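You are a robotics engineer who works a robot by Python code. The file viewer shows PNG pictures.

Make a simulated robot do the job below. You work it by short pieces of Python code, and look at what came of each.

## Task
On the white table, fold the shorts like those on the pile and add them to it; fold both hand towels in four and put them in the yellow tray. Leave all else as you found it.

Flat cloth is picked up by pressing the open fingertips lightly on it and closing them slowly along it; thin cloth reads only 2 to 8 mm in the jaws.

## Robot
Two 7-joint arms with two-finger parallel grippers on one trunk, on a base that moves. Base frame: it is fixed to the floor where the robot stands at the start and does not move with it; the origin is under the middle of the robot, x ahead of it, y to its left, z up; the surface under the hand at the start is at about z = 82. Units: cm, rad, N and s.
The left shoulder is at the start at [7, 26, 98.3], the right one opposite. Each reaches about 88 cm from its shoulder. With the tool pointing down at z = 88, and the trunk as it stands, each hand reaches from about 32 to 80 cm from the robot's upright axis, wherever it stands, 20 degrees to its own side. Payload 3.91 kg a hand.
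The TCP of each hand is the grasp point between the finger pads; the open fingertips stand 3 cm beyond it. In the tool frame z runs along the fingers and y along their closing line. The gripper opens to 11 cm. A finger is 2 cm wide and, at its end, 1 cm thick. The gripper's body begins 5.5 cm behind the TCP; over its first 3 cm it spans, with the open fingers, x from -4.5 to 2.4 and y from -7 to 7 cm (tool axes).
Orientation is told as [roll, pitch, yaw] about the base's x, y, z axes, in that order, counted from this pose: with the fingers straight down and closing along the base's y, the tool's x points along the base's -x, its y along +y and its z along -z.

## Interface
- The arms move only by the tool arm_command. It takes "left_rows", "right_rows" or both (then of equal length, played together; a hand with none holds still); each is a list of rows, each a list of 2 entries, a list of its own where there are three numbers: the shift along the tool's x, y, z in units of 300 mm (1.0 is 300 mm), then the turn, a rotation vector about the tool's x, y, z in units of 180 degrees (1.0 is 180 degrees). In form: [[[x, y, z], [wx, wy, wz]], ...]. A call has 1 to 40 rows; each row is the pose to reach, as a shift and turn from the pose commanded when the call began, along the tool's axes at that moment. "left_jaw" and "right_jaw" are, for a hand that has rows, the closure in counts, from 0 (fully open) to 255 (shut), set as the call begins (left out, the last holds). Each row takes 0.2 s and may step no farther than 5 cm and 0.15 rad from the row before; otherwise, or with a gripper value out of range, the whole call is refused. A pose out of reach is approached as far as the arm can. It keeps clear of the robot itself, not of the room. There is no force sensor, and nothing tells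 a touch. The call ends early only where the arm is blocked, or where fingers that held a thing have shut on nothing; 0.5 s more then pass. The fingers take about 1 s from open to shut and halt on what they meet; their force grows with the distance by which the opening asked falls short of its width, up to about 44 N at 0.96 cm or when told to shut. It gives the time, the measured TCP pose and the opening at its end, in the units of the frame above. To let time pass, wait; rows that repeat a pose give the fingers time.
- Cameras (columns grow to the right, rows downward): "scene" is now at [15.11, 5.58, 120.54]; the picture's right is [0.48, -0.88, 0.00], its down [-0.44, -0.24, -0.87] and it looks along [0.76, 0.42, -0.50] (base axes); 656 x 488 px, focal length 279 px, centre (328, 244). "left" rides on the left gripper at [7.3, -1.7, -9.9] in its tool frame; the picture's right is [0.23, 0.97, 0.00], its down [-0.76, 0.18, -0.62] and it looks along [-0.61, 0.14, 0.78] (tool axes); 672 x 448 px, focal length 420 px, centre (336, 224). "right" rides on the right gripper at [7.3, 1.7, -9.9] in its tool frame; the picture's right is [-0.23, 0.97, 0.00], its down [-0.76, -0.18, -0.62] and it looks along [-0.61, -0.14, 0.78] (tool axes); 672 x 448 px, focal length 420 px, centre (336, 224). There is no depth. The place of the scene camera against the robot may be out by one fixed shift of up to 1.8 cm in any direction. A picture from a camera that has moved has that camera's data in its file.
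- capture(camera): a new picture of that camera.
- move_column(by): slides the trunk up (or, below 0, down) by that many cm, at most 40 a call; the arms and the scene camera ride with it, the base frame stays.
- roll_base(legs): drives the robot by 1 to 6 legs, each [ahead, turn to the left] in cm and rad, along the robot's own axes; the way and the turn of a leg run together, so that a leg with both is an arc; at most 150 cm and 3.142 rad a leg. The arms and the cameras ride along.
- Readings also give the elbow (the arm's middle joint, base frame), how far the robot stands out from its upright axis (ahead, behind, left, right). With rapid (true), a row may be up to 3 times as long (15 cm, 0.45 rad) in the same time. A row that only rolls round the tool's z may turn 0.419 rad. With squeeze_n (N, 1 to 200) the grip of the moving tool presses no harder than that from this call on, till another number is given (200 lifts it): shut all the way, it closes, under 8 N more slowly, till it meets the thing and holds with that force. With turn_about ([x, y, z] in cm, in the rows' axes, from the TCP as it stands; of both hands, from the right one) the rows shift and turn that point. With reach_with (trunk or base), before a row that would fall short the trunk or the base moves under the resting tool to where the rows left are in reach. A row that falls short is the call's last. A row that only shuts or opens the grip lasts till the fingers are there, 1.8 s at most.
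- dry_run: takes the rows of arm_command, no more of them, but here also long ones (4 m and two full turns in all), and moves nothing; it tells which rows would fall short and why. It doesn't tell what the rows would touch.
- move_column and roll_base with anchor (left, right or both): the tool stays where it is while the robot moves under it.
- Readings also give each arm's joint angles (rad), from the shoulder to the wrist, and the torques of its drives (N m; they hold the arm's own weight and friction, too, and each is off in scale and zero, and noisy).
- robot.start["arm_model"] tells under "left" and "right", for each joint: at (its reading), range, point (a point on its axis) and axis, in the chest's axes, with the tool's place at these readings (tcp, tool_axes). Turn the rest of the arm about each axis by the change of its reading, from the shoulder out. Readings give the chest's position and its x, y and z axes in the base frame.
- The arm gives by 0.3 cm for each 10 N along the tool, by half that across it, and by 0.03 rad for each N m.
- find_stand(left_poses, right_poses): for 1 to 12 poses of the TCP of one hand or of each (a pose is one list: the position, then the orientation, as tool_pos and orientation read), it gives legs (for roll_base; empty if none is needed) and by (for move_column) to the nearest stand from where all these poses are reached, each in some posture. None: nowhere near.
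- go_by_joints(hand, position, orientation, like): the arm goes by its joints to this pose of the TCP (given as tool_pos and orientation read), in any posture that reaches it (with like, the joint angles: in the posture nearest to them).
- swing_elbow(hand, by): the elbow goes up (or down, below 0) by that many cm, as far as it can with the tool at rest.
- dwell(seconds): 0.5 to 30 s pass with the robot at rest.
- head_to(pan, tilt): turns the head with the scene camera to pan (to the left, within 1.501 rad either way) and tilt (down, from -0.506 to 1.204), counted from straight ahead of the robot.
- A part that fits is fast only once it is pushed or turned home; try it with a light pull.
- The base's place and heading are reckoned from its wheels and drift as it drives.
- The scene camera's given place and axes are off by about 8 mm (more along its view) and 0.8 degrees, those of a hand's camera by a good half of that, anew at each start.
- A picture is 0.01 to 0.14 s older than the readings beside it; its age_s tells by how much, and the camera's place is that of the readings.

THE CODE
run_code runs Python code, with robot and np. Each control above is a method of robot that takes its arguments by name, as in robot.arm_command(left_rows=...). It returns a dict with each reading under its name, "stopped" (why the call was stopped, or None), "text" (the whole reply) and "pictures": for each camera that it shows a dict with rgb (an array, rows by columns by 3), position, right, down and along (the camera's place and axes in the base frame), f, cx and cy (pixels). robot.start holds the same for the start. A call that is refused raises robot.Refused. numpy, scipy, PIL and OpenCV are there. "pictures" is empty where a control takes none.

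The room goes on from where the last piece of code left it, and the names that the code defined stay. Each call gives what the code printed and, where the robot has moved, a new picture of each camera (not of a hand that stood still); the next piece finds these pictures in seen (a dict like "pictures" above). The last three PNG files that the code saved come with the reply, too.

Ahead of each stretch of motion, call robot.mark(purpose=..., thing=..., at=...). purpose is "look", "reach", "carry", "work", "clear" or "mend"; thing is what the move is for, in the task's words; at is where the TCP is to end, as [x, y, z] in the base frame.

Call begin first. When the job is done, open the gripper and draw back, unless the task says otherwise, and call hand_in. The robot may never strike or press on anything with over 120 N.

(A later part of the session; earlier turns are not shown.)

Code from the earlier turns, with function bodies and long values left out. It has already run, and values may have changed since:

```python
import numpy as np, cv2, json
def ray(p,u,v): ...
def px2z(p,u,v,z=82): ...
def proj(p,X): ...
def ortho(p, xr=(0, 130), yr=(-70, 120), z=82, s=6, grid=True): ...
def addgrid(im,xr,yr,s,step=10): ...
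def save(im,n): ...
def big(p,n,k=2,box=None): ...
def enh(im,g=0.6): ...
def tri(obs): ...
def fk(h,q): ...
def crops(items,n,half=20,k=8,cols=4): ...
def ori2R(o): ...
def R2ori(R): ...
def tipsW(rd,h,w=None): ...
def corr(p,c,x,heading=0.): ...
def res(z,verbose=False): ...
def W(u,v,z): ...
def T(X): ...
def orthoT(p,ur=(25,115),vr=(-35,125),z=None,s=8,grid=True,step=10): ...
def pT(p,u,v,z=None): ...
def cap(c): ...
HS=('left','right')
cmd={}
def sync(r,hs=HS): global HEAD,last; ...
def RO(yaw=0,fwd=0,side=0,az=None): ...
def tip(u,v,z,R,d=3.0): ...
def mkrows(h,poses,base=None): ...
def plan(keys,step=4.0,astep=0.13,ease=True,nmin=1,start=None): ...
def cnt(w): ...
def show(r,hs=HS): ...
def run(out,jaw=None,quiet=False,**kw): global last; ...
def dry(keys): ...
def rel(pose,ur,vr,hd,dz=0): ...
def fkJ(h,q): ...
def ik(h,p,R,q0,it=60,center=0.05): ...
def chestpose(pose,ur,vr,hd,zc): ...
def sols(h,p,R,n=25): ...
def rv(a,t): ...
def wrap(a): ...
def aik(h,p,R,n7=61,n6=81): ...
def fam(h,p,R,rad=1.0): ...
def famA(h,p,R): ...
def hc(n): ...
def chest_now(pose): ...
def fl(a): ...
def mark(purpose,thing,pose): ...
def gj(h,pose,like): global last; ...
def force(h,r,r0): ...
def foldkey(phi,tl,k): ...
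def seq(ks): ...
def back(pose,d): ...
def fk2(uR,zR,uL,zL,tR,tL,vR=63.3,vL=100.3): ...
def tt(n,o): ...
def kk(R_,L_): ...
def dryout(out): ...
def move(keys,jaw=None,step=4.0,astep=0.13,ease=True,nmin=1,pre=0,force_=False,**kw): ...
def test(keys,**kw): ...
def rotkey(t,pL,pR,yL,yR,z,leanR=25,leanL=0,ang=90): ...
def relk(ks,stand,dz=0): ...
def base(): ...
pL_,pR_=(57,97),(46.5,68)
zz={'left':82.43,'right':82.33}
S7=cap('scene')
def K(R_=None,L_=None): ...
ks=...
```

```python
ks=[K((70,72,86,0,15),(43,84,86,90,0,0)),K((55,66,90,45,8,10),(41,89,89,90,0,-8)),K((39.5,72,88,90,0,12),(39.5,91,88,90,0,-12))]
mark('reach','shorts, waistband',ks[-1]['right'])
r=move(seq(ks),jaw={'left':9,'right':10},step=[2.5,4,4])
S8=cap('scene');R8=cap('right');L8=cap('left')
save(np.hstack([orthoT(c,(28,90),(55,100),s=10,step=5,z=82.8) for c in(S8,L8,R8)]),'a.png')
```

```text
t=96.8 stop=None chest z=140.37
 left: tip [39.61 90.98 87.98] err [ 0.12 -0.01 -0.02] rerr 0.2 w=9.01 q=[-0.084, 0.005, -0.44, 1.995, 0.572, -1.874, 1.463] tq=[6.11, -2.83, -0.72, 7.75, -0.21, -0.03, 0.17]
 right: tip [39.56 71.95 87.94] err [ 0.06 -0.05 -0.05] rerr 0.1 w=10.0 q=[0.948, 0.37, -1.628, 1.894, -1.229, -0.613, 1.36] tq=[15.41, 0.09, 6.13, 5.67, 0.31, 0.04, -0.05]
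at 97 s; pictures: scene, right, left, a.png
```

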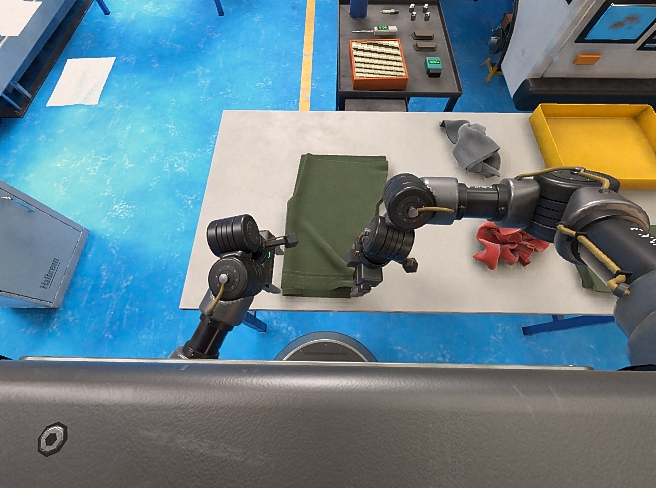

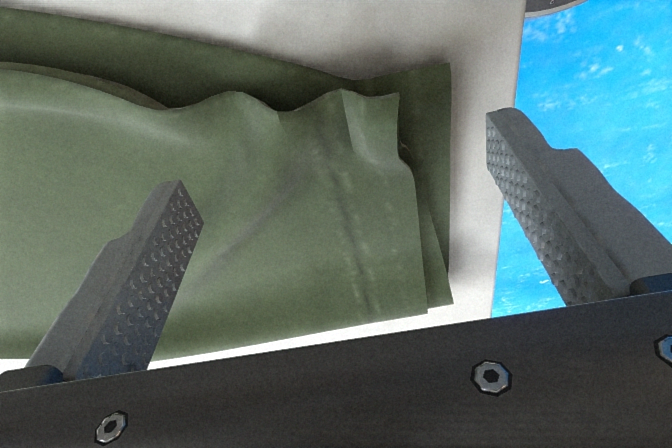

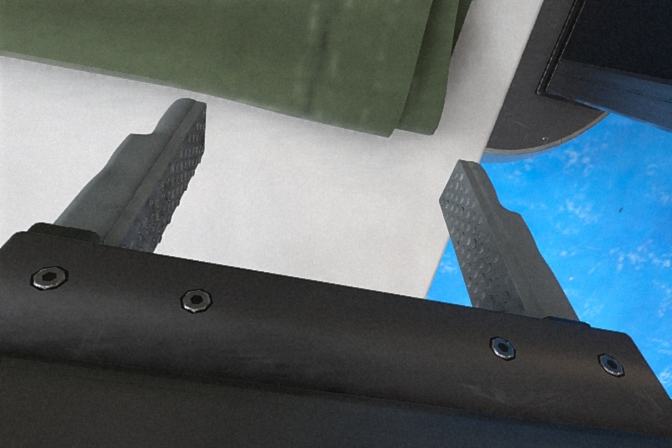

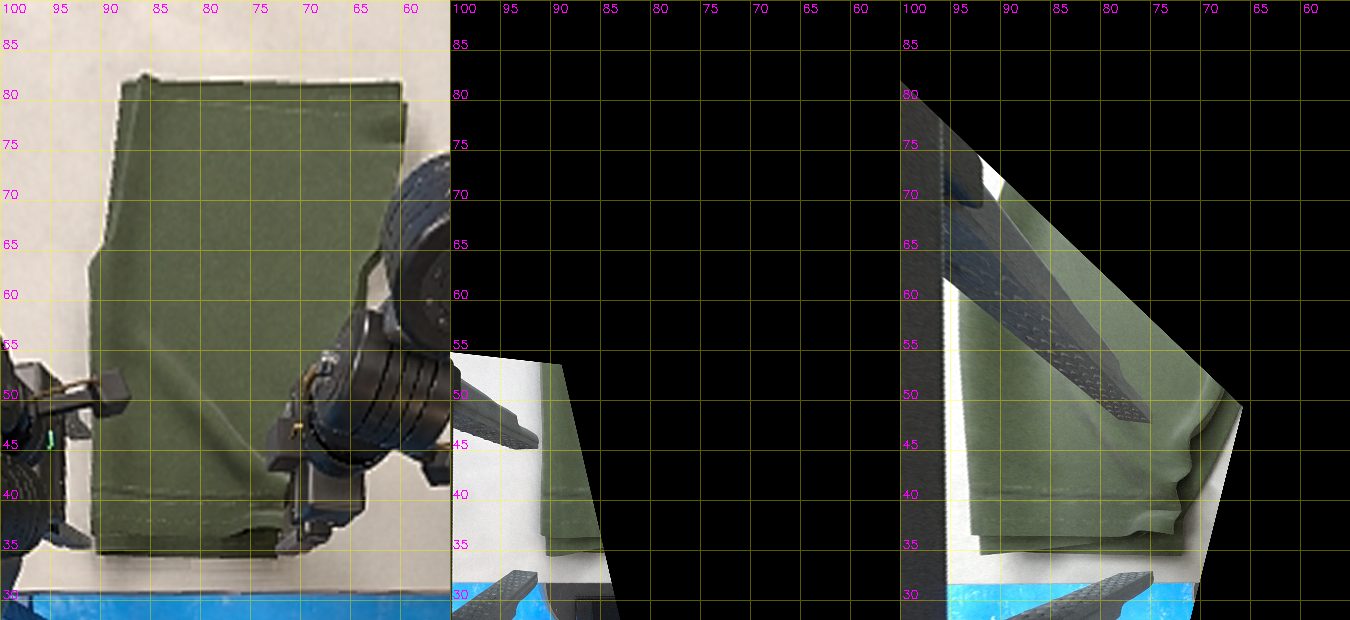

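```python
ks=[K((38.6,74.5,85,90,0,12),(40.3,88.4,85,90,0,-12)),K((38.6,74.5,82.95,90,0,12),(40.3,88.4,82.6,90,0,-12)),K((36.3,74.2,82.95,90,0,12),(40.3,88.4,82.6,90,0,-12))]
mark('mend','shorts, smooth the waist corner',ks[-1]['right'])
r=move(seq(ks[:1]),jaw={'left':6,'right':1.6},step=1.2)
r=move(seq(ks[1:]),step=[1.0,0.8])
```

```text
t=98.3 stop=None chest z=140.37
 left: tip [40.32 88.38 84.94] err [ 0.04 -0.02 -0.06] rerr 0.4 w=5.98 q=[-0.075, -0.061, -0.443, 1.861, 0.578, -1.766, 1.44] tq=[6.41, -4.54, -1.2, 7.86, -0.22, 0.0, 0.18]
 right: tip [38.69 74.5  84.99] err [ 0.1   0.01 -0.  ] rerr 0.2 w=7.51 q=[0.89, 0.304, -1.646, 1.787, -1.166, -0.651, 1.293] tq=[14.43, -0.23, 5.68, 6.27, 0.42, -0.08, -0.14]
t=101.0 stop=None chest z=140.37
 left: tip [40.4  88.29 82.73] err [ 0.12 -0.1   0.13] rerr 0.5 w=5.98 q=[-0.093, -0.108, -0.387, 1.789, 0.576, -1.691, 1.374] tq=[4.92, -4.41, -1.24, 6.65, -0.17, 0.1, 0.15]
 right: tip [36.43 74.19 82.95] err [ 0.13 -0.01 -0.  ] rerr 0.2 w=1.39 q=[0.827, 0.319, -1.669, 1.789, -1.101, -0.712, 1.239] tq=[12.48, -0.6, 4.04, 5.93, -0.05, 0.15, -0.09]
at 101 s; pictures: scene, right, left
```

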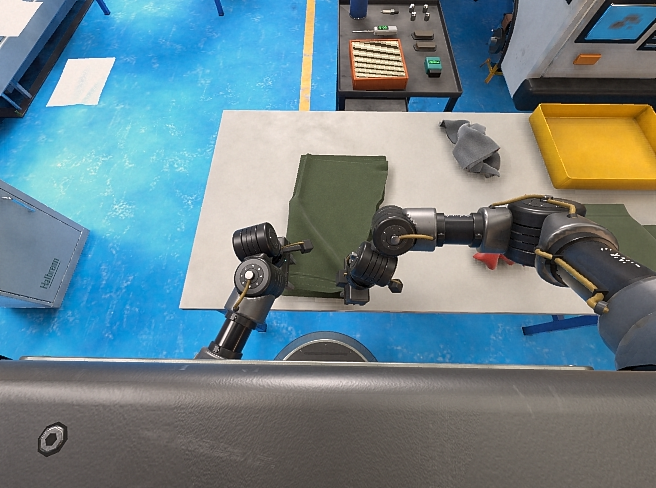

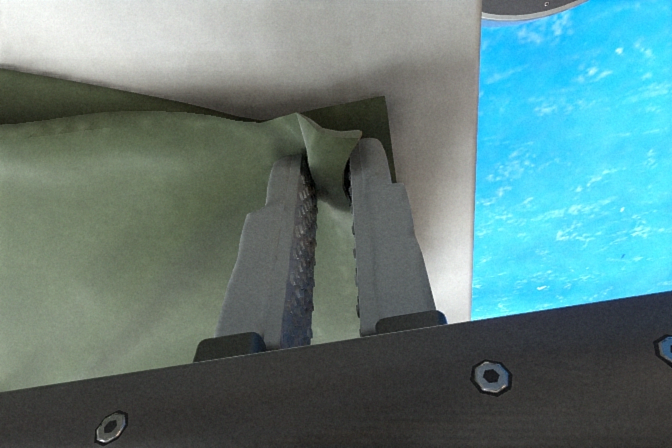

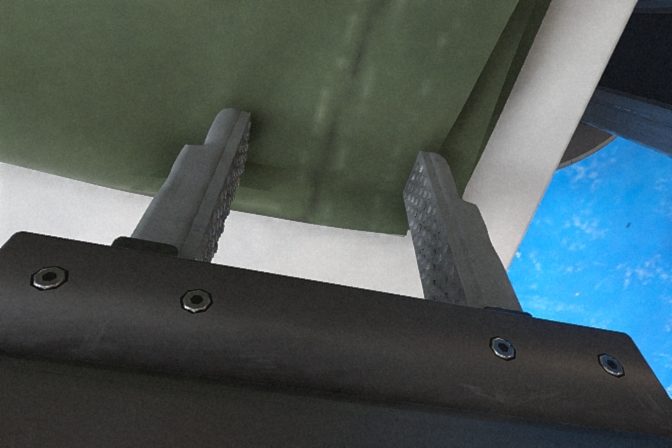

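```python
mark('reach','shorts, waistband',K((39.3,74.4,82.5,90,0,12))['right'])
r=move(seq([K((36.6,74.2,85,90,0,12))]),step=2)
r=move(seq([K((39.3,74.4,85,90,0,12))]),jaw={'right':6},step=0.8,squeeze_n=200)
assert abs(r['right_grip_width']-6)<0.3
r=move(seq([K((39.3,74.4,82.5,90,0,12))]),step=1)
```

```text
t=102.1 stop=None chest z=140.37
 right: tip [36.67 74.15 84.98] err [ 0.06 -0.06 -0.02] rerr 0.2 w=1.67 q=[0.86, 0.318, -1.651, 1.845, -1.178, -0.7, 1.326] tq=[14.74, -0.26, 5.27, 6.05, 0.31, 0.02, -0.17]
t=103.5 stop=None chest z=140.37
 right: tip [39.39 74.35 84.94] err [ 0.09 -0.06 -0.06] rerr 0.2 w=6.02 q=[0.885, 0.311, -1.627, 1.77, -1.162, -0.646, 1.26] tq=[15.54, -1.33, 5.78, 5.73, 0.41, -0.04, -0.14]
t=104.6 stop=None chest z=140.38
 right: tip [39.37 74.41 82.66] err [0.06 0.01 0.16] rerr 0.2 w=6.02 q=[0.846, 0.309, -1.639, 1.7, -1.087, -0.651, 1.164] tq=[13.22, 0.13, 5.05, 4.89, 0.42, -0.16, -0.13]
at 105 s; pictures: scene, right
```

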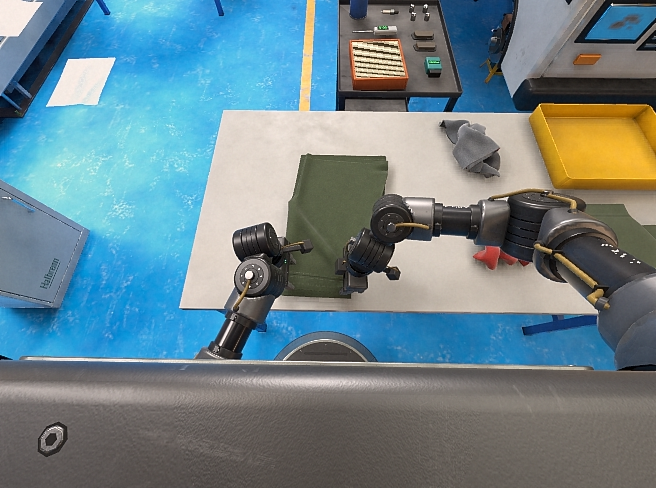

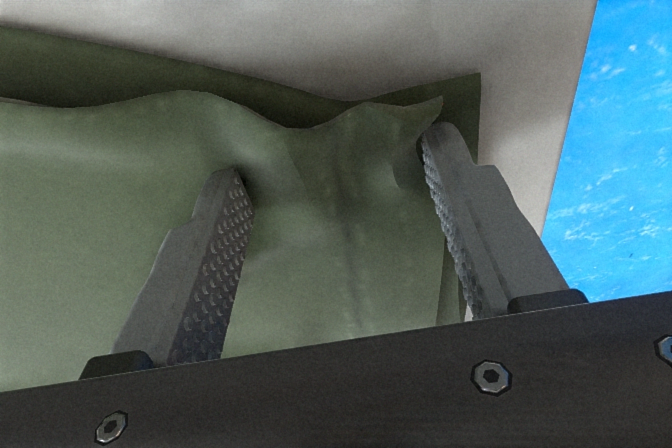

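```python
mark('work','shorts, pinch the waistband',cmd['right'])
def close(hs,n=5,sq=6): return run({h:[cmd[h]]*n for h in hs},jaw={h:0 for h in hs},squeeze_n=sq)
r=close(HS,n=6)
```

```text
t=109.2 stop=None chest z=140.37
 left: tip [40.37 88.32 82.74] err [ 0.08 -0.07  0.14] rerr 0.2 w=1.8 q=[-0.096, -0.11, -0.384, 1.792, 0.578, -1.684, 1.37] tq=[4.9, -3.0, -0.53, 6.24, -0.02, 0.21, 0.14]
 right: tip [39.43 74.43 82.66] err [0.12 0.02 0.16] rerr 0.3 w=2.14 q=[0.852, 0.309, -1.648, 1.702, -1.079, -0.651, 1.168] tq=[13.76, 0.34, 3.92, 4.82, -0.09, -0.24, -0.12]
at 109 s; pictures: scene, right, left
```

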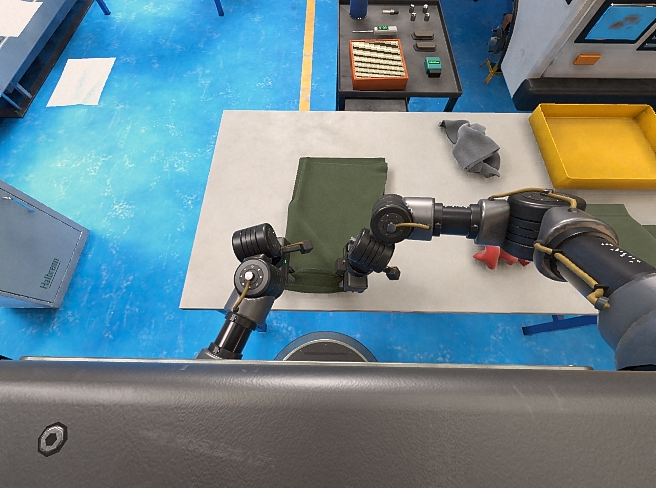

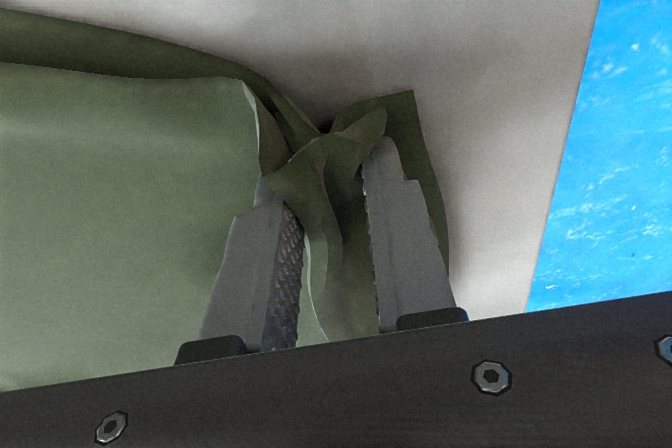

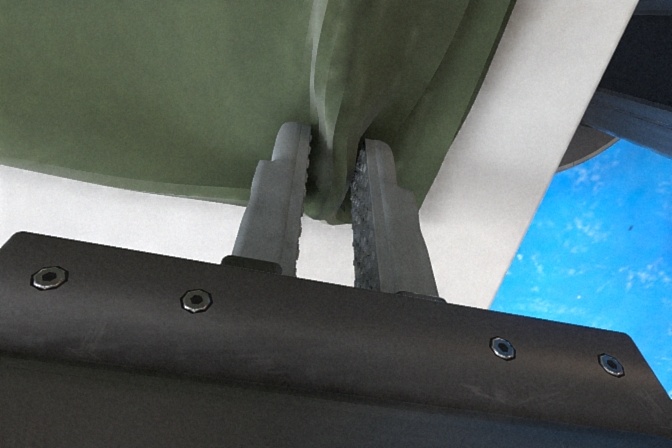

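```python
def KW(u,z,f=0,du=1.0,vR=74.4,vL=88.4,sd=12): return K((u-du/2,vR,z,90,f,sd),(u+du/2,vL,z,90,f,-sd))
mark('work','shorts, fold waist over legs',KW(68,85)['right'])
r=run({h:[cmd[h]] for h in HS},jaw={'left':0,'right':0},squeeze_n=14,quiet=True)
r=move(seq([KW(39.8,86,3),KW(40,91,10),KW(41,96,15)]),step=2)
S8=cap('scene');save(orthoT(S8,(28,90),(55,100),s=12,step=5,z=82.8),'a.png')
```

```text
t=112.9 stop=None chest z=140.36
 left: tip [41.61 88.22 95.95] err [ 0.13 -0.17 -0.04] rerr 0.4 w=0.61 q=[0.017, 0.175, -0.724, 2.243, 0.485, -1.833, 1.876] tq=[6.38, -0.2, 1.48, 7.07, 0.0, 0.12, 0.16]
 right: tip [40.64 74.37 95.96] err [ 0.14 -0.05 -0.04] rerr 0.4 w=0.82 q=[1.278, 0.169, -1.927, 2.183, -1.297, -0.794, 1.962] tq=[16.23, 0.55, 5.28, 4.59, -0.23, -0.09, -0.13]
at 113 s; pictures: scene, right, left, a.png
```

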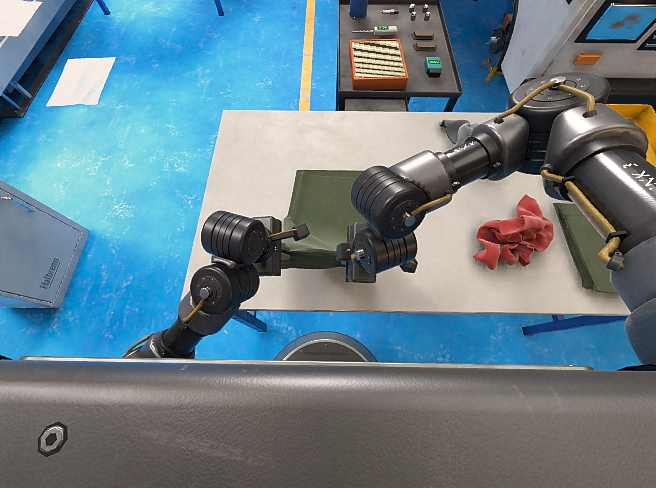

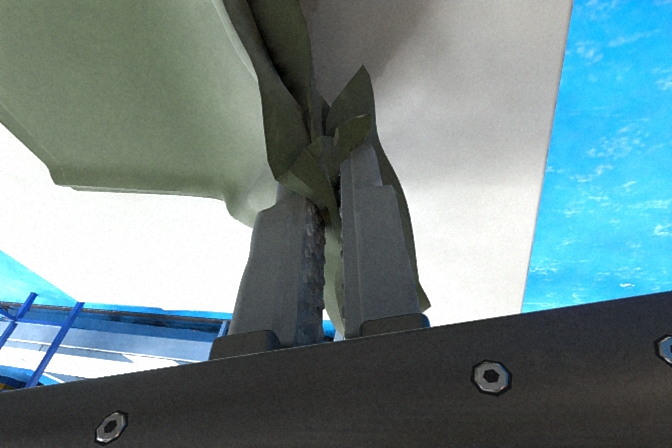

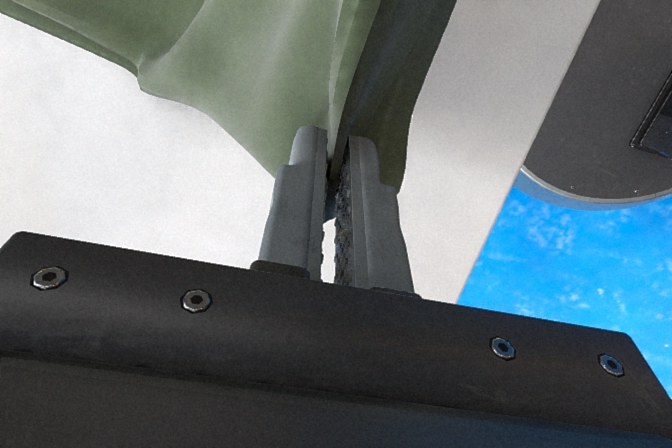

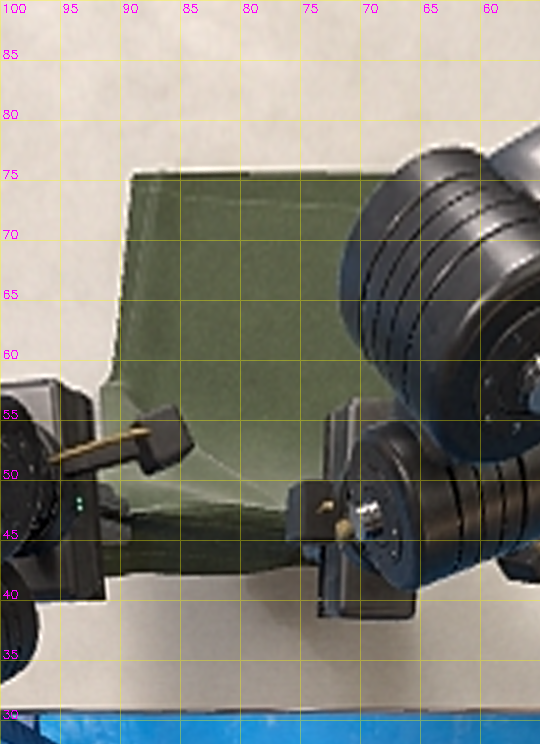

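```python
for (u1,z1,f1) in((32,94,15),(33,95,10),(35,100,15),(40,104,20)):
    ks=[KW(u1,z1,f1),KW(46,99,12),KW(57,94,5),KW(64.5,85,-5)]
    print(u1,z1,end=' ');test(seq(ks))
```

```text
32 94 left hand would fall short: row 13, 14, 15 (row 13: the arm would meet the robot's body; short by 3.5 cm and 0.052 rad; another posture of the arm reaches the last pose; with reach_with the robot looks for a place from which the rows are in reach)
33 95 left hand would fall short: row 12, 13, 14 (row 12: the arm would meet the robot's body; short by 3.5 cm and 0.052 rad; another posture of the arm reaches the last pose; with reach_with the robot looks for a place from which the rows are in reach)
35 100 left hand would fall short: row 11, 12, 13 (row 11: the arm would meet the robot's body; short by 3.4 cm and 0.052 rad; another posture of the arm reaches the last pose; with reach_with the robot looks for a place from which the rows are in reach)
40 104 left hand would fall short: row 5, 10, 11, 12 (row 5: joint 6 at its end (1 is at the shoulder); short by 4.4 cm and 0.07 rad; another posture of the arm reaches the last pose; with reach_with the robot looks for a place from which the rows are in reach)
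at 113 s; pictures: scene
```

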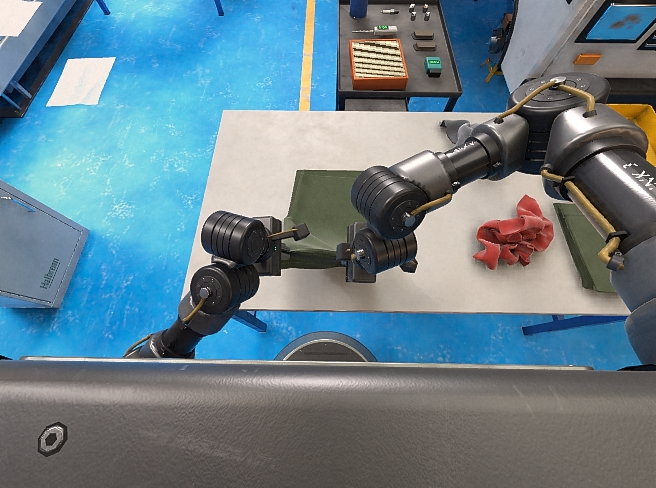

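```python
for fe in(-5,0,5,10):
  for sd in(6,12,20):
    ks=[KW(32,94,15),KW(46,99,12,sd=sd),KW(57,94,max(fe,5),sd=sd),KW(64.5,85,fe,sd=sd)]
    print(fe,sd,end=' ');print(dryout(plan(seq(ks)))[:150])
ks=[KW(32,94,15),KW(46,99,12),KW(57,94,5),KW(64.5,85,0)]
print('left alone',dryout(plan({'left':seq(ks)['left']})))
```

```text
-5 6 left hand would fall short: row 8 (row 8: joint 6 at its end (1 is at the shoulder); short by 2.3 cm and 0.017 rad; another posture of the arm reaches
-5 12 left hand would fall short: row 13, 14, 15 (row 13: the arm would meet the robot's body; short by 3.5 cm and 0.052 rad; another posture of the arm rea
-5 20 left hand would fall short: row 12, 13, 14, 15 (row 12: the arm would meet the robot's body; short by 2.1 cm and 0.035 rad; another posture of the arm
0 6 left hand would fall short: row 8 (row 8: joint 6 at its end (1 is at the shoulder); short by 2.3 cm and 0.017 rad; another posture of the arm reaches
0 12 left hand would fall short: row 13, 14, 15 (row 13: the arm would meet the robot's body; short by 3.5 cm and 0.017 rad; another posture of the arm rea
0 20 left hand would fall short: row 12, 13, 14, 15 (row 12: the arm would meet the robot's body; short by 2.2 cm and 0.017 rad; another posture of the arm
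5 6 left hand would fall short: row 8 (row 8: joint 6 at its end (1 is at the shoulder); short by 2.3 cm and 0.017 rad; another posture of the arm reaches
5 12 left hand would fall short: row 12, 13, 14, 15 (row 12: the arm would meet the robot's body; short by 0.7 cm and 0.0 rad; another posture of the arm r
5 20 left hand would fall short: row 12, 13, 14, 15 (row 12: the arm would meet the robot's body; short by 2.2 cm and 0.0 rad; another posture of the arm r
10 6 left hand would fall short: row 7 (row 7: joint 6 at its end (1 is at the shoulder); short by 0.7 cm and 0.017 rad; another posture of the arm reaches
10 12 left hand would fall short: row 11, 12, 13, 14 (row 11: the arm would meet the robot's body; short by 1.0 cm and 0.0 rad; another posture of the arm r
10 20 left hand would fall short: row 11, 12, 13, 14 (row 11: the arm would meet the robot's body; short by 2.2 cm and 0.0 rad; another posture of the arm r
left alone left hand would fall short: row 13, 14, 15 (row 13: the arm would meet the robot's body; short by 3.5 cm and 0.017 rad; another posture of the arm reaches the last pose; with reach_with the robot looks for a place from which the rows are in reach)
at 113 s; pictures: scene
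```

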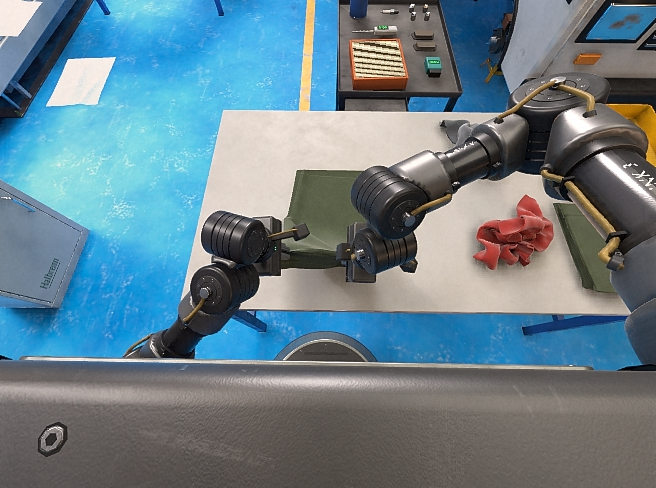

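```python
r=move(seq([KW(32,94,15),KW(40,98,14),KW(47,99,12)]),step=2.5)
S8=cap('scene');save(orthoT(S8,(28,90),(55,100),s=12,step=5,z=82.8),'a.png')
test(seq([KW(57,94,5),KW(64.5,85,0)]));print(r['left_elbow'])
fam('left',*chest_now(cmd['left']),rad=0.4);print();fam('left',*chest_now(KW(64.5,85,0)['left']),rad=0.4)
```

```text
t=116.0 stop=None chest z=140.4
 left: tip [47.57 88.33 99.  ] err [ 0.07 -0.06  0.  ] rerr 0.3 w=0.61 q=[0.182, 0.07, -0.606, 2.124, 0.543, -1.993, 1.712] tq=[9.61, -0.95, 1.61, 7.16, -0.17, 0.33, 0.14]
 right: tip [46.58 74.43 98.98] err [ 0.06  0.03 -0.02] rerr 0.3 w=0.82 q=[1.508, 0.199, -2.028, 2.072, -1.011, -0.529, 1.766] tq=[17.84, 1.6, 5.94, 3.07, -0.21, -0.18, -0.14]
left hand would fall short: row 5, 6, 7 (row 5: the arm would meet the robot's body; short by 2.9 cm and 0.017 rad; another posture of the arm reaches the last pose; with reach_with the robot looks for a place from which the rows are in reach)
[41.7, 99.7, 103.6]
   [ 1.52  0.34 -2.05  2.11 -0.96 -0.52 -1.5 ] 0.4 [43. 36. -3.] 0.0
   [ 0.09 -0.09 -0.37  2.13  0.17 -1.98  1.8 ] 0.03 [ 13.  21. -37.] 0.0
   [ 1.8   0.09 -2.54  2.13 -0.45 -0.48 -1.4 ] 0.02 [44. 28.  6.] 0.0
   [ 0.04 -0.32 -0.07  2.13 -0.31 -1.98  1.9 ] 0.02 [ 11.  14. -36.] 0.0
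   [ 1.16  0.42 -1.51  2.09 -1.44 -0.6  -1.57] 0.02 [ 40.  39. -14.] 0.1
   [ 0.22  0.12 -0.69  2.12  0.65 -2.    1.7 ] 0.01 [ 18.  29. -36.] 0.0

   [ 1.17  0.06 -1.8   0.67 -0.98  0.11 -2.5 ] 0.46 [ 42.  25. -16.] 0.1
   [ 0.72 -0.05 -0.13  0.69 -0.95 -1.25  2.64] 0.35 [ 34.  24. -26.] 0.1
   [ 1.3   0.04 -2.28  0.83 -0.66  0.34 -2.1 ] 0.29 [ 43.  25. -12.] 0.0
   [ 0.62 -0.15  0.04  0.86 -0.58 -1.45  2.2 ] 0.25 [ 31.  21. -29.] 0.0
   [ 1.07  0.05 -1.38  0.53 -1.12 -0.18 -2.8 ] 0.2 [ 41.  25. -18.] 0.1
   [ 0.58 -0.21  0.04  0.94 -0.15 -1.5   1.8 ] 0.19 [ 30.  18. -29.] 0.0
   [ 0.59 -0.26  0.03  0.92  0.29 -1.49  1.4 ] 0.14 [ 30.  16. -29.] 0.0
   [ 0.65 -0.32  0.09  0.82  0.69 -1.41  1.  ] 0.08 [ 31.  14. -27.] 0.0
   [ 1.32 -0.35  2.45  0.77  0.8   0.26 -0.7 ] 0.05 [ 41.  15. -11.] 0.1
   [ 1.22 -0.39  2.04  0.64  1.02  0.06 -0.4 ] 0.02 [ 40.  14. -14.] 0.1
   [ 0.8  -0.4   0.41  0.63  1.02 -1.15  0.56] 0.0 [ 34.  13. -23.] 0.2
   [ 0.88  0.02 -0.56  0.52 -1.13 -0.87  3.  ] 0.0 [ 38.  25. -22.] 0.1
   [ 1.12 -0.4   1.58  0.51  1.14 -0.25 -0.1 ] 0.0 [ 39.  14. -16.] 0.1
at 116 s; pictures: scene, right, left, a.png
```

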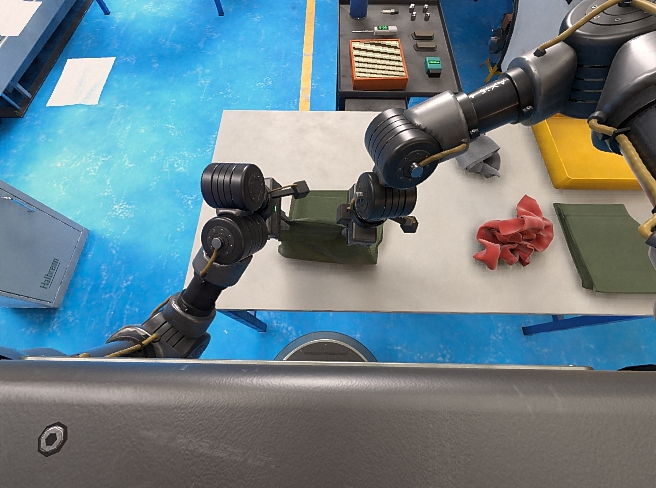

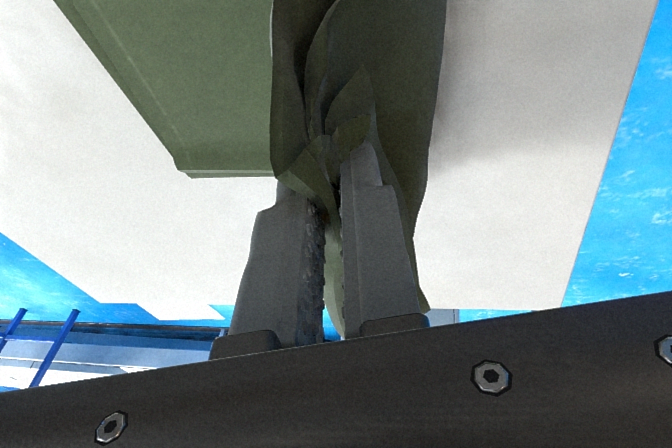

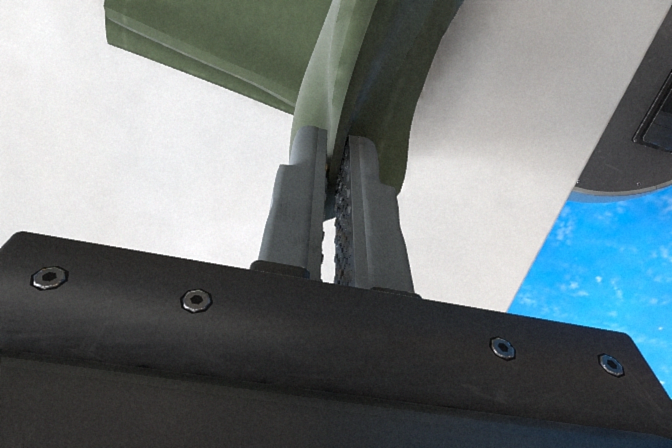

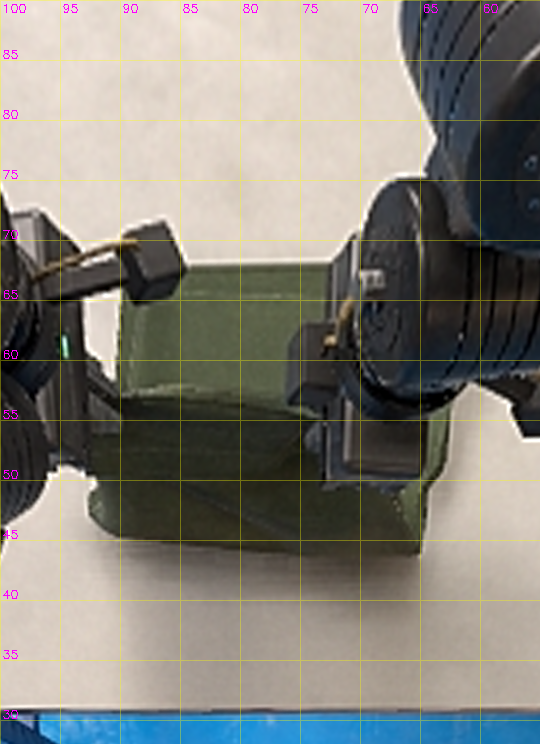

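```python
endk=[KW(47,99,12),KW(57,95,5),KW(66.5,85,0),KW(66,83.8,5),KW(76,84,15)]
for stand in((5.1,78.9,-8),(9,78.6,-8),(10,78.3,-14),(12,78,-14)):
    print(stand,end=' ');test(seq(relk(endk,stand)))
# column front from the left hand camera
for z in(82,70,60): print(z,pT(L8,545,95,z).round(1),pT(L8,583,2,z).round(1))
```

```text
(5.1, 78.9, -8) left hand would fall short: row 3 (row 3: the arm would meet the robot's body; short by 0.4 cm and 0.017 rad; another posture of the arm reaches the last pose; with reach_with the robot looks for a place from which the rows are in reach)
right hand would fall short: row 9, 12, 13 (row 9: joint 3 at its end (1 is at the shoulder); short by 1.5 cm and 0.017 rad; the last pose is in reach with the trunk moved by -15.0 cm; with reach_with the robot looks for a place from which the rows are in reach)
(9, 78.6, -8) left hand would fall short: row 5, 11 (row 5: the arm would meet the robot's body; short by 4.4 cm and 0.052 rad; another posture of the arm reaches the last pose; with reach_with the robot looks for a place from which the rows are in reach)
right hand would fall short: row 14 (row 14: joint 2, 3 at its end (1 is at the shoulder); short by 2.9 cm and 0.035 rad; the last pose is in reach with the trunk moved by -15.0 cm; with reach_with the robot looks for a place from which the rows are in reach)
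(10, 78.3, -14) left hand would fall short: row 6, 7 (row 6: joint 6 at its end (1 is at the shoulder); short by 1.8 cm and 0.017 rad; another posture of the arm reaches the last pose; with reach_with the robot looks for a place from which the rows are in reach)
right hand would fall short: row 12, 15, 16 (row 12: joint 2, 3 at its end (1 is at the shoulder); short by 0.9 cm and 0.0 rad; the last pose is in reach with the trunk moved by -25.0 cm; with reach_with the robot looks for a place from which the rows are in reach)
(12, 78, -14) left hand would fall short: row 7, 8, 9 (row 7: joint 5, 6 at its end (1 is at the shoulder); short by 0.8 cm and 0.017 rad; another posture of the arm reaches the last pose; with reach_with the robot looks for a place from which the rows are in reach)
right hand would fall short: row 16, 17 (row 16: the arm would meet the robot's body; short by 1.9 cm and 0.017 rad; the last pose is in reach with the trunk moved by -15.0 cm; with reach_with the robot looks for a place from which the rows are in reach)
82 [29.5 87.5 82. ] [29.6 83.4 82. ]
70 [22.7 88.1 70. ] [22.9 81.7 70. ]
60 [17.  88.7 60. ] [17.2 80.2 60. ]
at 116 s; pictures: scene
```

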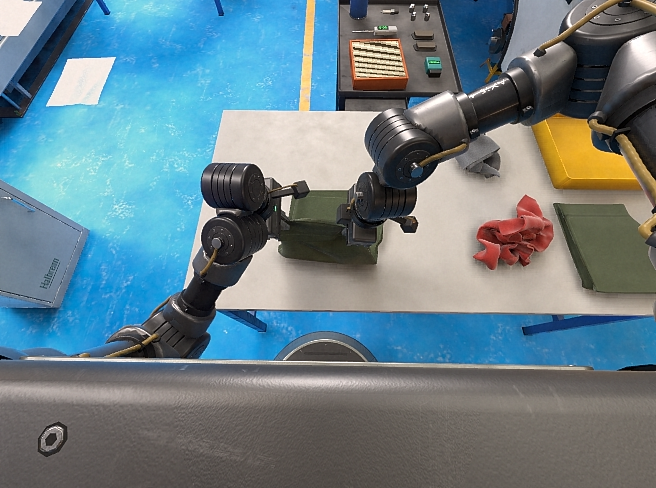

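```python
import re
def brief(t): return 'OK' if 'every' in t else ' | '.join(re.sub(r'; (another|the last|with reach).*','',l).replace('hand would fall short','').replace('(1 is at the shoulder)','') for l in t.split('\n'))
def KW2(u,z,f,sL,sR): return K((u-.5,74.4,z,90,f,sR),(u+.5,88.4,z,90,f,-sL))
for stand,dz in(((5.1,78.9,0.1),0),((5.1,78.9,-4),0),((5.1,78.9,0.1),-5),((5.1,78.9,0.1),3),((10,78.9,0.1),0)):
  for sL in(-0,6,12,25):
    e=[KW2(52,98,12,12 if sL<12 else sL,12),KW2(58,94,5,(12+sL)/2,15),KW2(66.5,85,0,sL,18),KW2(66,83.8,5,sL,18),KW2(75,84,15,sL,18)]
    print(stand,dz,sL,brief(dryout(plan(seq(relk(e,stand,dz))))))
```

```text
(5.1, 78.9, 0.1) 0 0 left : row 11 (row 11: the arm is stretched; short by 1.2 cm and 0.017 rad | right : row 11 (row 11: joint 3 at its end ; short by 0.6 cm and 0.0 rad
(5.1, 78.9, 0.1) 0 6 left : row 11 (row 11: the arm is stretched; short by 0.5 cm and 0.0 rad | right : row 11 (row 11: joint 3 at its end ; short by 0.6 cm and 0.0 rad
(5.1, 78.9, 0.1) 0 12 left : row 6, 7, 8, 9, 10, 11 (row 6: the arm would meet the robot's body; short by 4.3 cm and 0.017 rad | right : row 11 (row 11: joint 3 at its end ; short by 0.6 cm and 0.0 rad
(5.1, 78.9, 0.1) 0 25 left : row 5, 6, 7, 8, 9, 10, 11 (row 5: the arm would meet the robot's body; short by 1.8 cm and 0.017 rad | right : row 11 (row 11: joint 3 at its end ; short by 0.5 cm and 0.0 rad
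(5.1, 78.9, -4) 0 0 right : row 11 (row 11: joint 3 at its end ; short by 3.1 cm and 0.035 rad
(5.1, 78.9, -4) 0 6 right : row 11 (row 11: joint 3 at its end ; short by 3.1 cm and 0.035 rad
(5.1, 78.9, -4) 0 12 right : row 11 (row 11: joint 3 at its end ; short by 3.1 cm and 0.035 rad
(5.1, 78.9, -4) 0 25 left : row 6, 7, 8, 9, 10, 11 (row 6: the arm would meet the robot's body; short by 4.5 cm and 0.035 rad | right : row 11 (row 11: joint 3 at its end ; short by 3.1 cm and 0.035 rad
(5.1, 78.9, 0.1) -5 0 left : row 1, 2, 3, 4 (row 1: joint 6 at its end ; short by 1.2 cm and 0.0 rad
(5.1, 78.9, 0.1) -5 6 left : row 1, 2, 3, 4 (row 1: joint 6 at its end ; short by 1.2 cm and 0.0 rad
(5.1, 78.9, 0.1) -5 12 left : row 1, 2, 3, 4, 8 (row 1: joint 6 at its end ; short by 1.2 cm and 0.0 rad
(5.1, 78.9, 0.1) -5 25 left : row 1, 2, 3, 4, 5, 6, 7, 8, 9, 10, 11 (row 1: joint 6 at its end ; short by 0.7 cm and 0.017 rad
(5.1, 78.9, 0.1) 3 0 left : row 11 (row 11: the arm is stretched; short by 3.5 cm and 0.035 rad | right : row 11 (row 11: joint 3 at its end ; short by 3.0 cm and 0.035 rad
(5.1, 78.9, 0.1) 3 6 left : row 5, 6, 7, 8, 9, 10, 11 (row 5: the arm would meet the robot's body; short by 1.8 cm and 0.017 rad | right : row 11 (row 11: joint 3 at its end ; short by 3.0 cm and 0.035 rad
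(5.1, 78.9, 0.1) 3 12 left : row 5, 6, 7, 8, 9, 10, 11 (row 5: the arm would meet the robot's body; short by 3.0 cm and 0.017 rad | right : row 11 (row 11: joint 3 at its end ; short by 3.0 cm and 0.035 rad
(5.1, 78.9, 0.1) 3 25 left : row 4, 5, 6, 7, 8, 9, 10, 11 (row 4: the arm would meet the robot's body; short by 3.8 cm and 0.087 rad | right : row 11 (row 11: joint 3 at its end ; short by 3.0 cm and 0.035 rad
(10, 78.9, 0.1) 0 0 OK
(10, 78.9, 0.1) 0 6 left : row 5, 6, 7, 8, 9, 10 (row 5: the arm would meet the robot's body; short by 0.5 cm and 0.0 rad
(10, 78.9, 0.1) 0 12 left : row 5, 6, 7, 8, 9, 10 (row 5: the arm would meet the robot's body; short by 2.9 cm and 0.017 rad
(10, 78.9, 0.1) 0 25 left : row 6, 7, 8, 9, 10, 11 (row 6: the arm would meet the robot's body; short by 4.6 cm and 0.035 rad
at 116 s; pictures: scene
```

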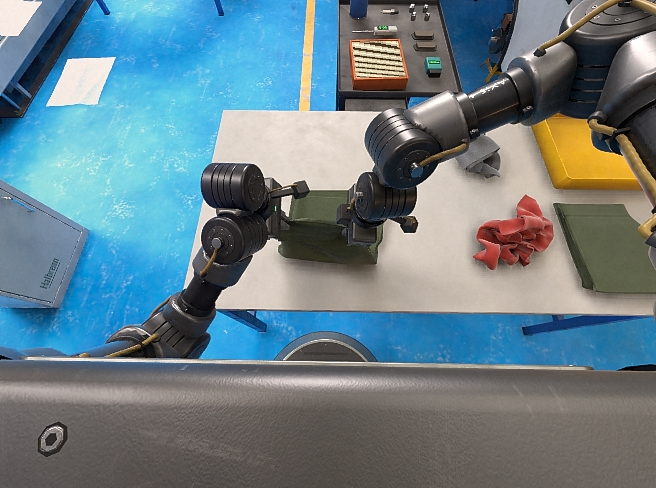

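```python
e=[KW2(52,98,12,12,12),KW2(59,93.5,5,9,15),KW2(65.5,86,0,6,18)]
r=move(seq(e),step=2.5)
S8=cap('scene');save(orthoT(S8,(28,90),(55,100),s=12,step=5,z=83.5),'a.png')
```

```text
t=119.0 stop=None chest z=140.36
 left: tip [66.02 88.19 86.01] err [ 0.03 -0.2   0.01] rerr 0.5 w=0.61 q=[0.649, -0.257, -0.096, 0.836, 0.435, -1.485, 1.368] tq=[18.65, -2.78, -1.2, 8.19, 0.16, 0.18, 0.1]
 right: tip [65.04 74.49 85.94] err [ 0.05  0.09 -0.06] rerr 0.1 w=0.82 q=[1.248, 0.016, -2.091, 0.764, -0.723, 0.321, 0.93] tq=[22.59, 0.83, 4.04, 0.21, 0.13, -0.12, -0.13]
at 119 s; pictures: scene, right, left, a.png
```

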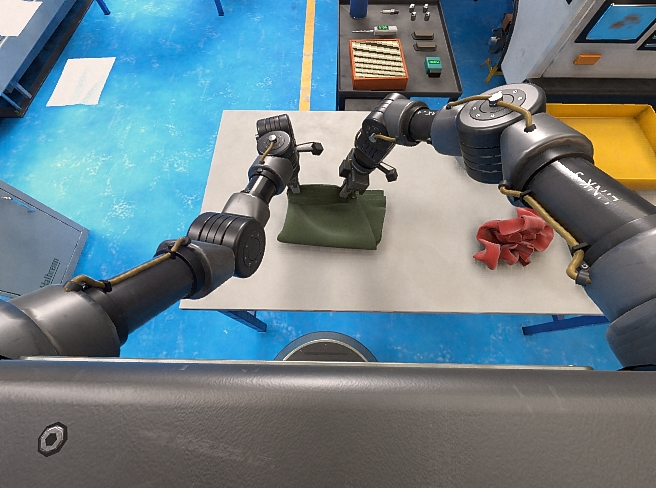

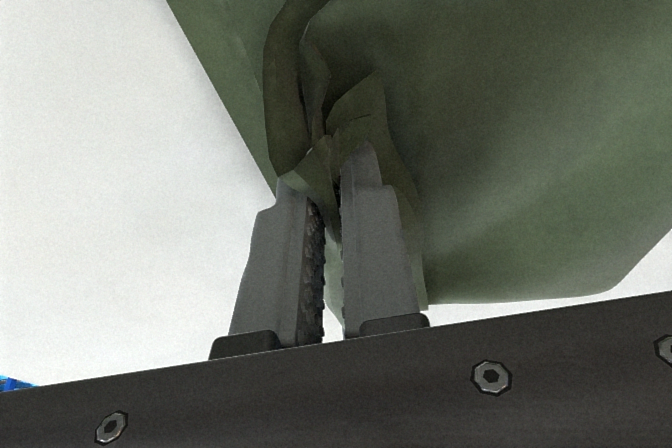

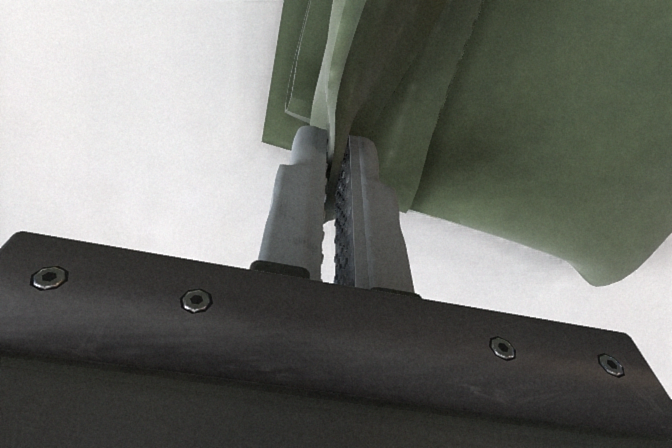

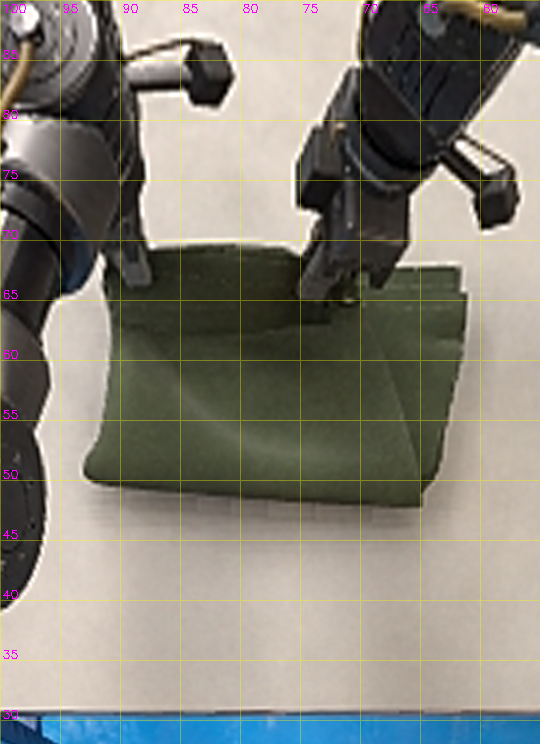

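```python
def KN(uL,uR,z,f,w,sL=6,sR=18,vL=88.4,vR=74.4):
    "near finger's tip (middle) at u,z"
    o={}
    for h,u,v,s in(('left',uL,vL,-sL),('right',uR,vR,sR)):
        R=RO(90,f,s); y=R[:,1]*np.sign(T(R[:,1])[0])
        p,_=tip(u,v,z,R); o[h]=(p+y*(w/2+0.4),R)
    return o
e1=[KN(61,60.5,86,5,8),KN(60,60,84.2,10,8)]
e2=[KN(66,66,84.2,18,8),KN(72,72,84.0,28,8)]
print(brief(dryout(plan(seq(e1+e2),step=2))))
mark('clear','shorts',e1[0]['right'])
r=move(seq([K((66,74.4,85.8,90,0,18),(66,88.4,85.8,90,0,-6))]),step=1)
r=move(seq(e1[:1]),jaw={'left':8,'right':8},step=0.6,pre=1,squeeze_n=200)
S8=cap('scene');save(orthoT(S8,(38,85),(55,100),s=16,step=5,z=83.5),'a.png')
```

```text
OK
t=119.8 stop=None chest z=140.36
 left: tip [66.04 88.18 85.77] err [ 0.06 -0.2  -0.03] rerr 0.5 w=0.61 q=[0.651, -0.258, -0.091, 0.824, 0.431, -1.475, 1.37] tq=[19.18, -3.53, -1.35, 7.49, 0.08, 0.14, 0.15]
 right: tip [66.06 74.45 85.76] err [ 0.07  0.06 -0.04] rerr 0.2 w=0.82 q=[1.236, -0.024, -2.119, 0.661, -0.719, 0.386, 0.908] tq=[23.03, 0.55, 3.1, -0.38, 0.16, -0.34, -0.1]
t=122.5 stop=None chest z=140.36
 left: tip [65.47 88.37 86.35] err [ 0.08 -0.05 -0.03] rerr 0.1 w=7.92 q=[0.531, -0.202, -0.159, 1.058, 0.166, -1.501, 1.641] tq=[17.24, -5.3, -1.28, 8.5, 0.0, 0.05, 0.11]
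 right: tip [64.96 74.3  86.4 ] err [ 0.07 -0.05  0.02] rerr 0.3 w=8.02 q=[1.258, 0.101, -2.04, 0.956, -0.677, 0.129, 0.958] tq=[22.15, -0.83, 5.21, 1.04, 0.54, 0.13, -0.15]
at 123 s; pictures: scene, right, left, a.png
```

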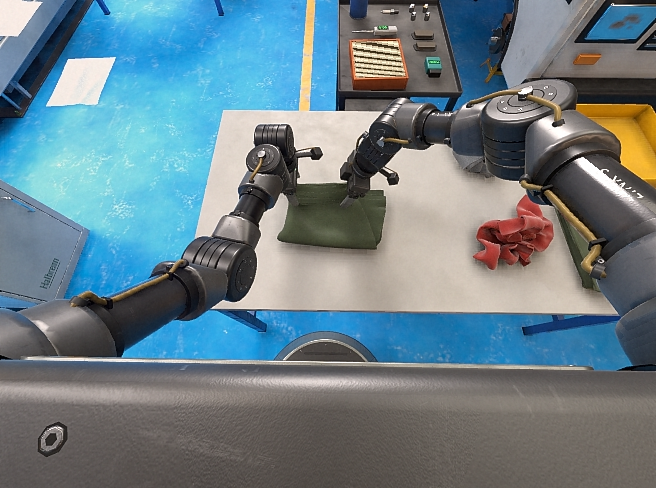

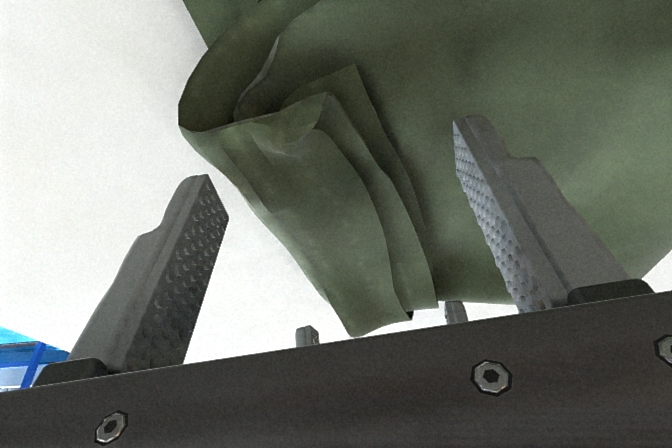

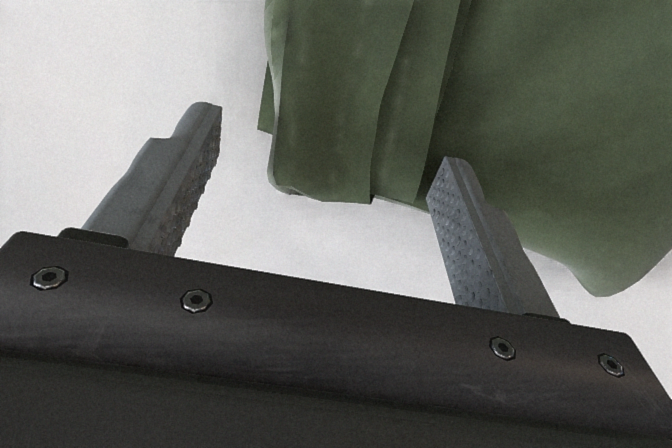

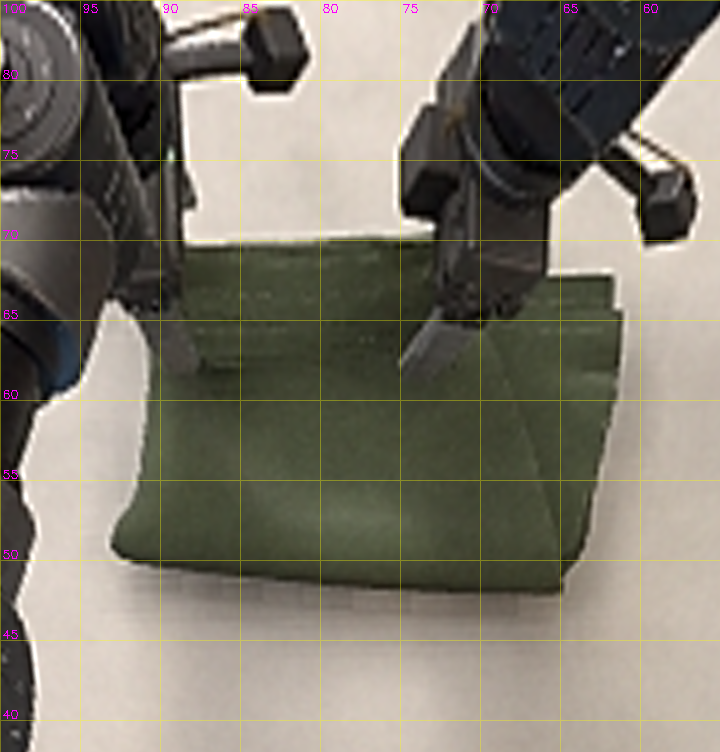

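```python
e=[KN(60.5,60.5,84.4,10,8,vL=87.3,vR=75),KN(66,66,84.4,18,8,vL=87.3,vR=75),KN(70,70,84.2,25,8,vL=87.3,vR=75)]
mark('work','shorts, smooth the waistband',e[-1]['right'])
r=move(seq(e),step=1.3)
S8=cap('scene');save(orthoT(S8,(38,85),(55,100),s=16,step=5,z=83.5),'a.png')
```

```text
t=124.8 stop=None chest z=140.32
 left: tip [74.05 87.33 85.96] err [ 0.07 -0.06 -0.1 ] rerr 0.2 w=7.92 q=[0.597, -0.192, -0.197, 0.869, 0.112, -1.037, 1.721] tq=[18.4, -4.45, -0.74, 8.7, 0.03, 0.37, 0.14]
 right: tip [74.07 74.7  85.95] err [ 0.08 -0.   -0.08] rerr 0.1 w=8.02 q=[1.194, 0.038, -2.08, 0.766, -0.419, -0.044, 0.86] tq=[22.24, -0.43, 4.39, 0.7, 1.03, -0.27, -0.15]
at 125 s; pictures: scene, right, left, a.png
```

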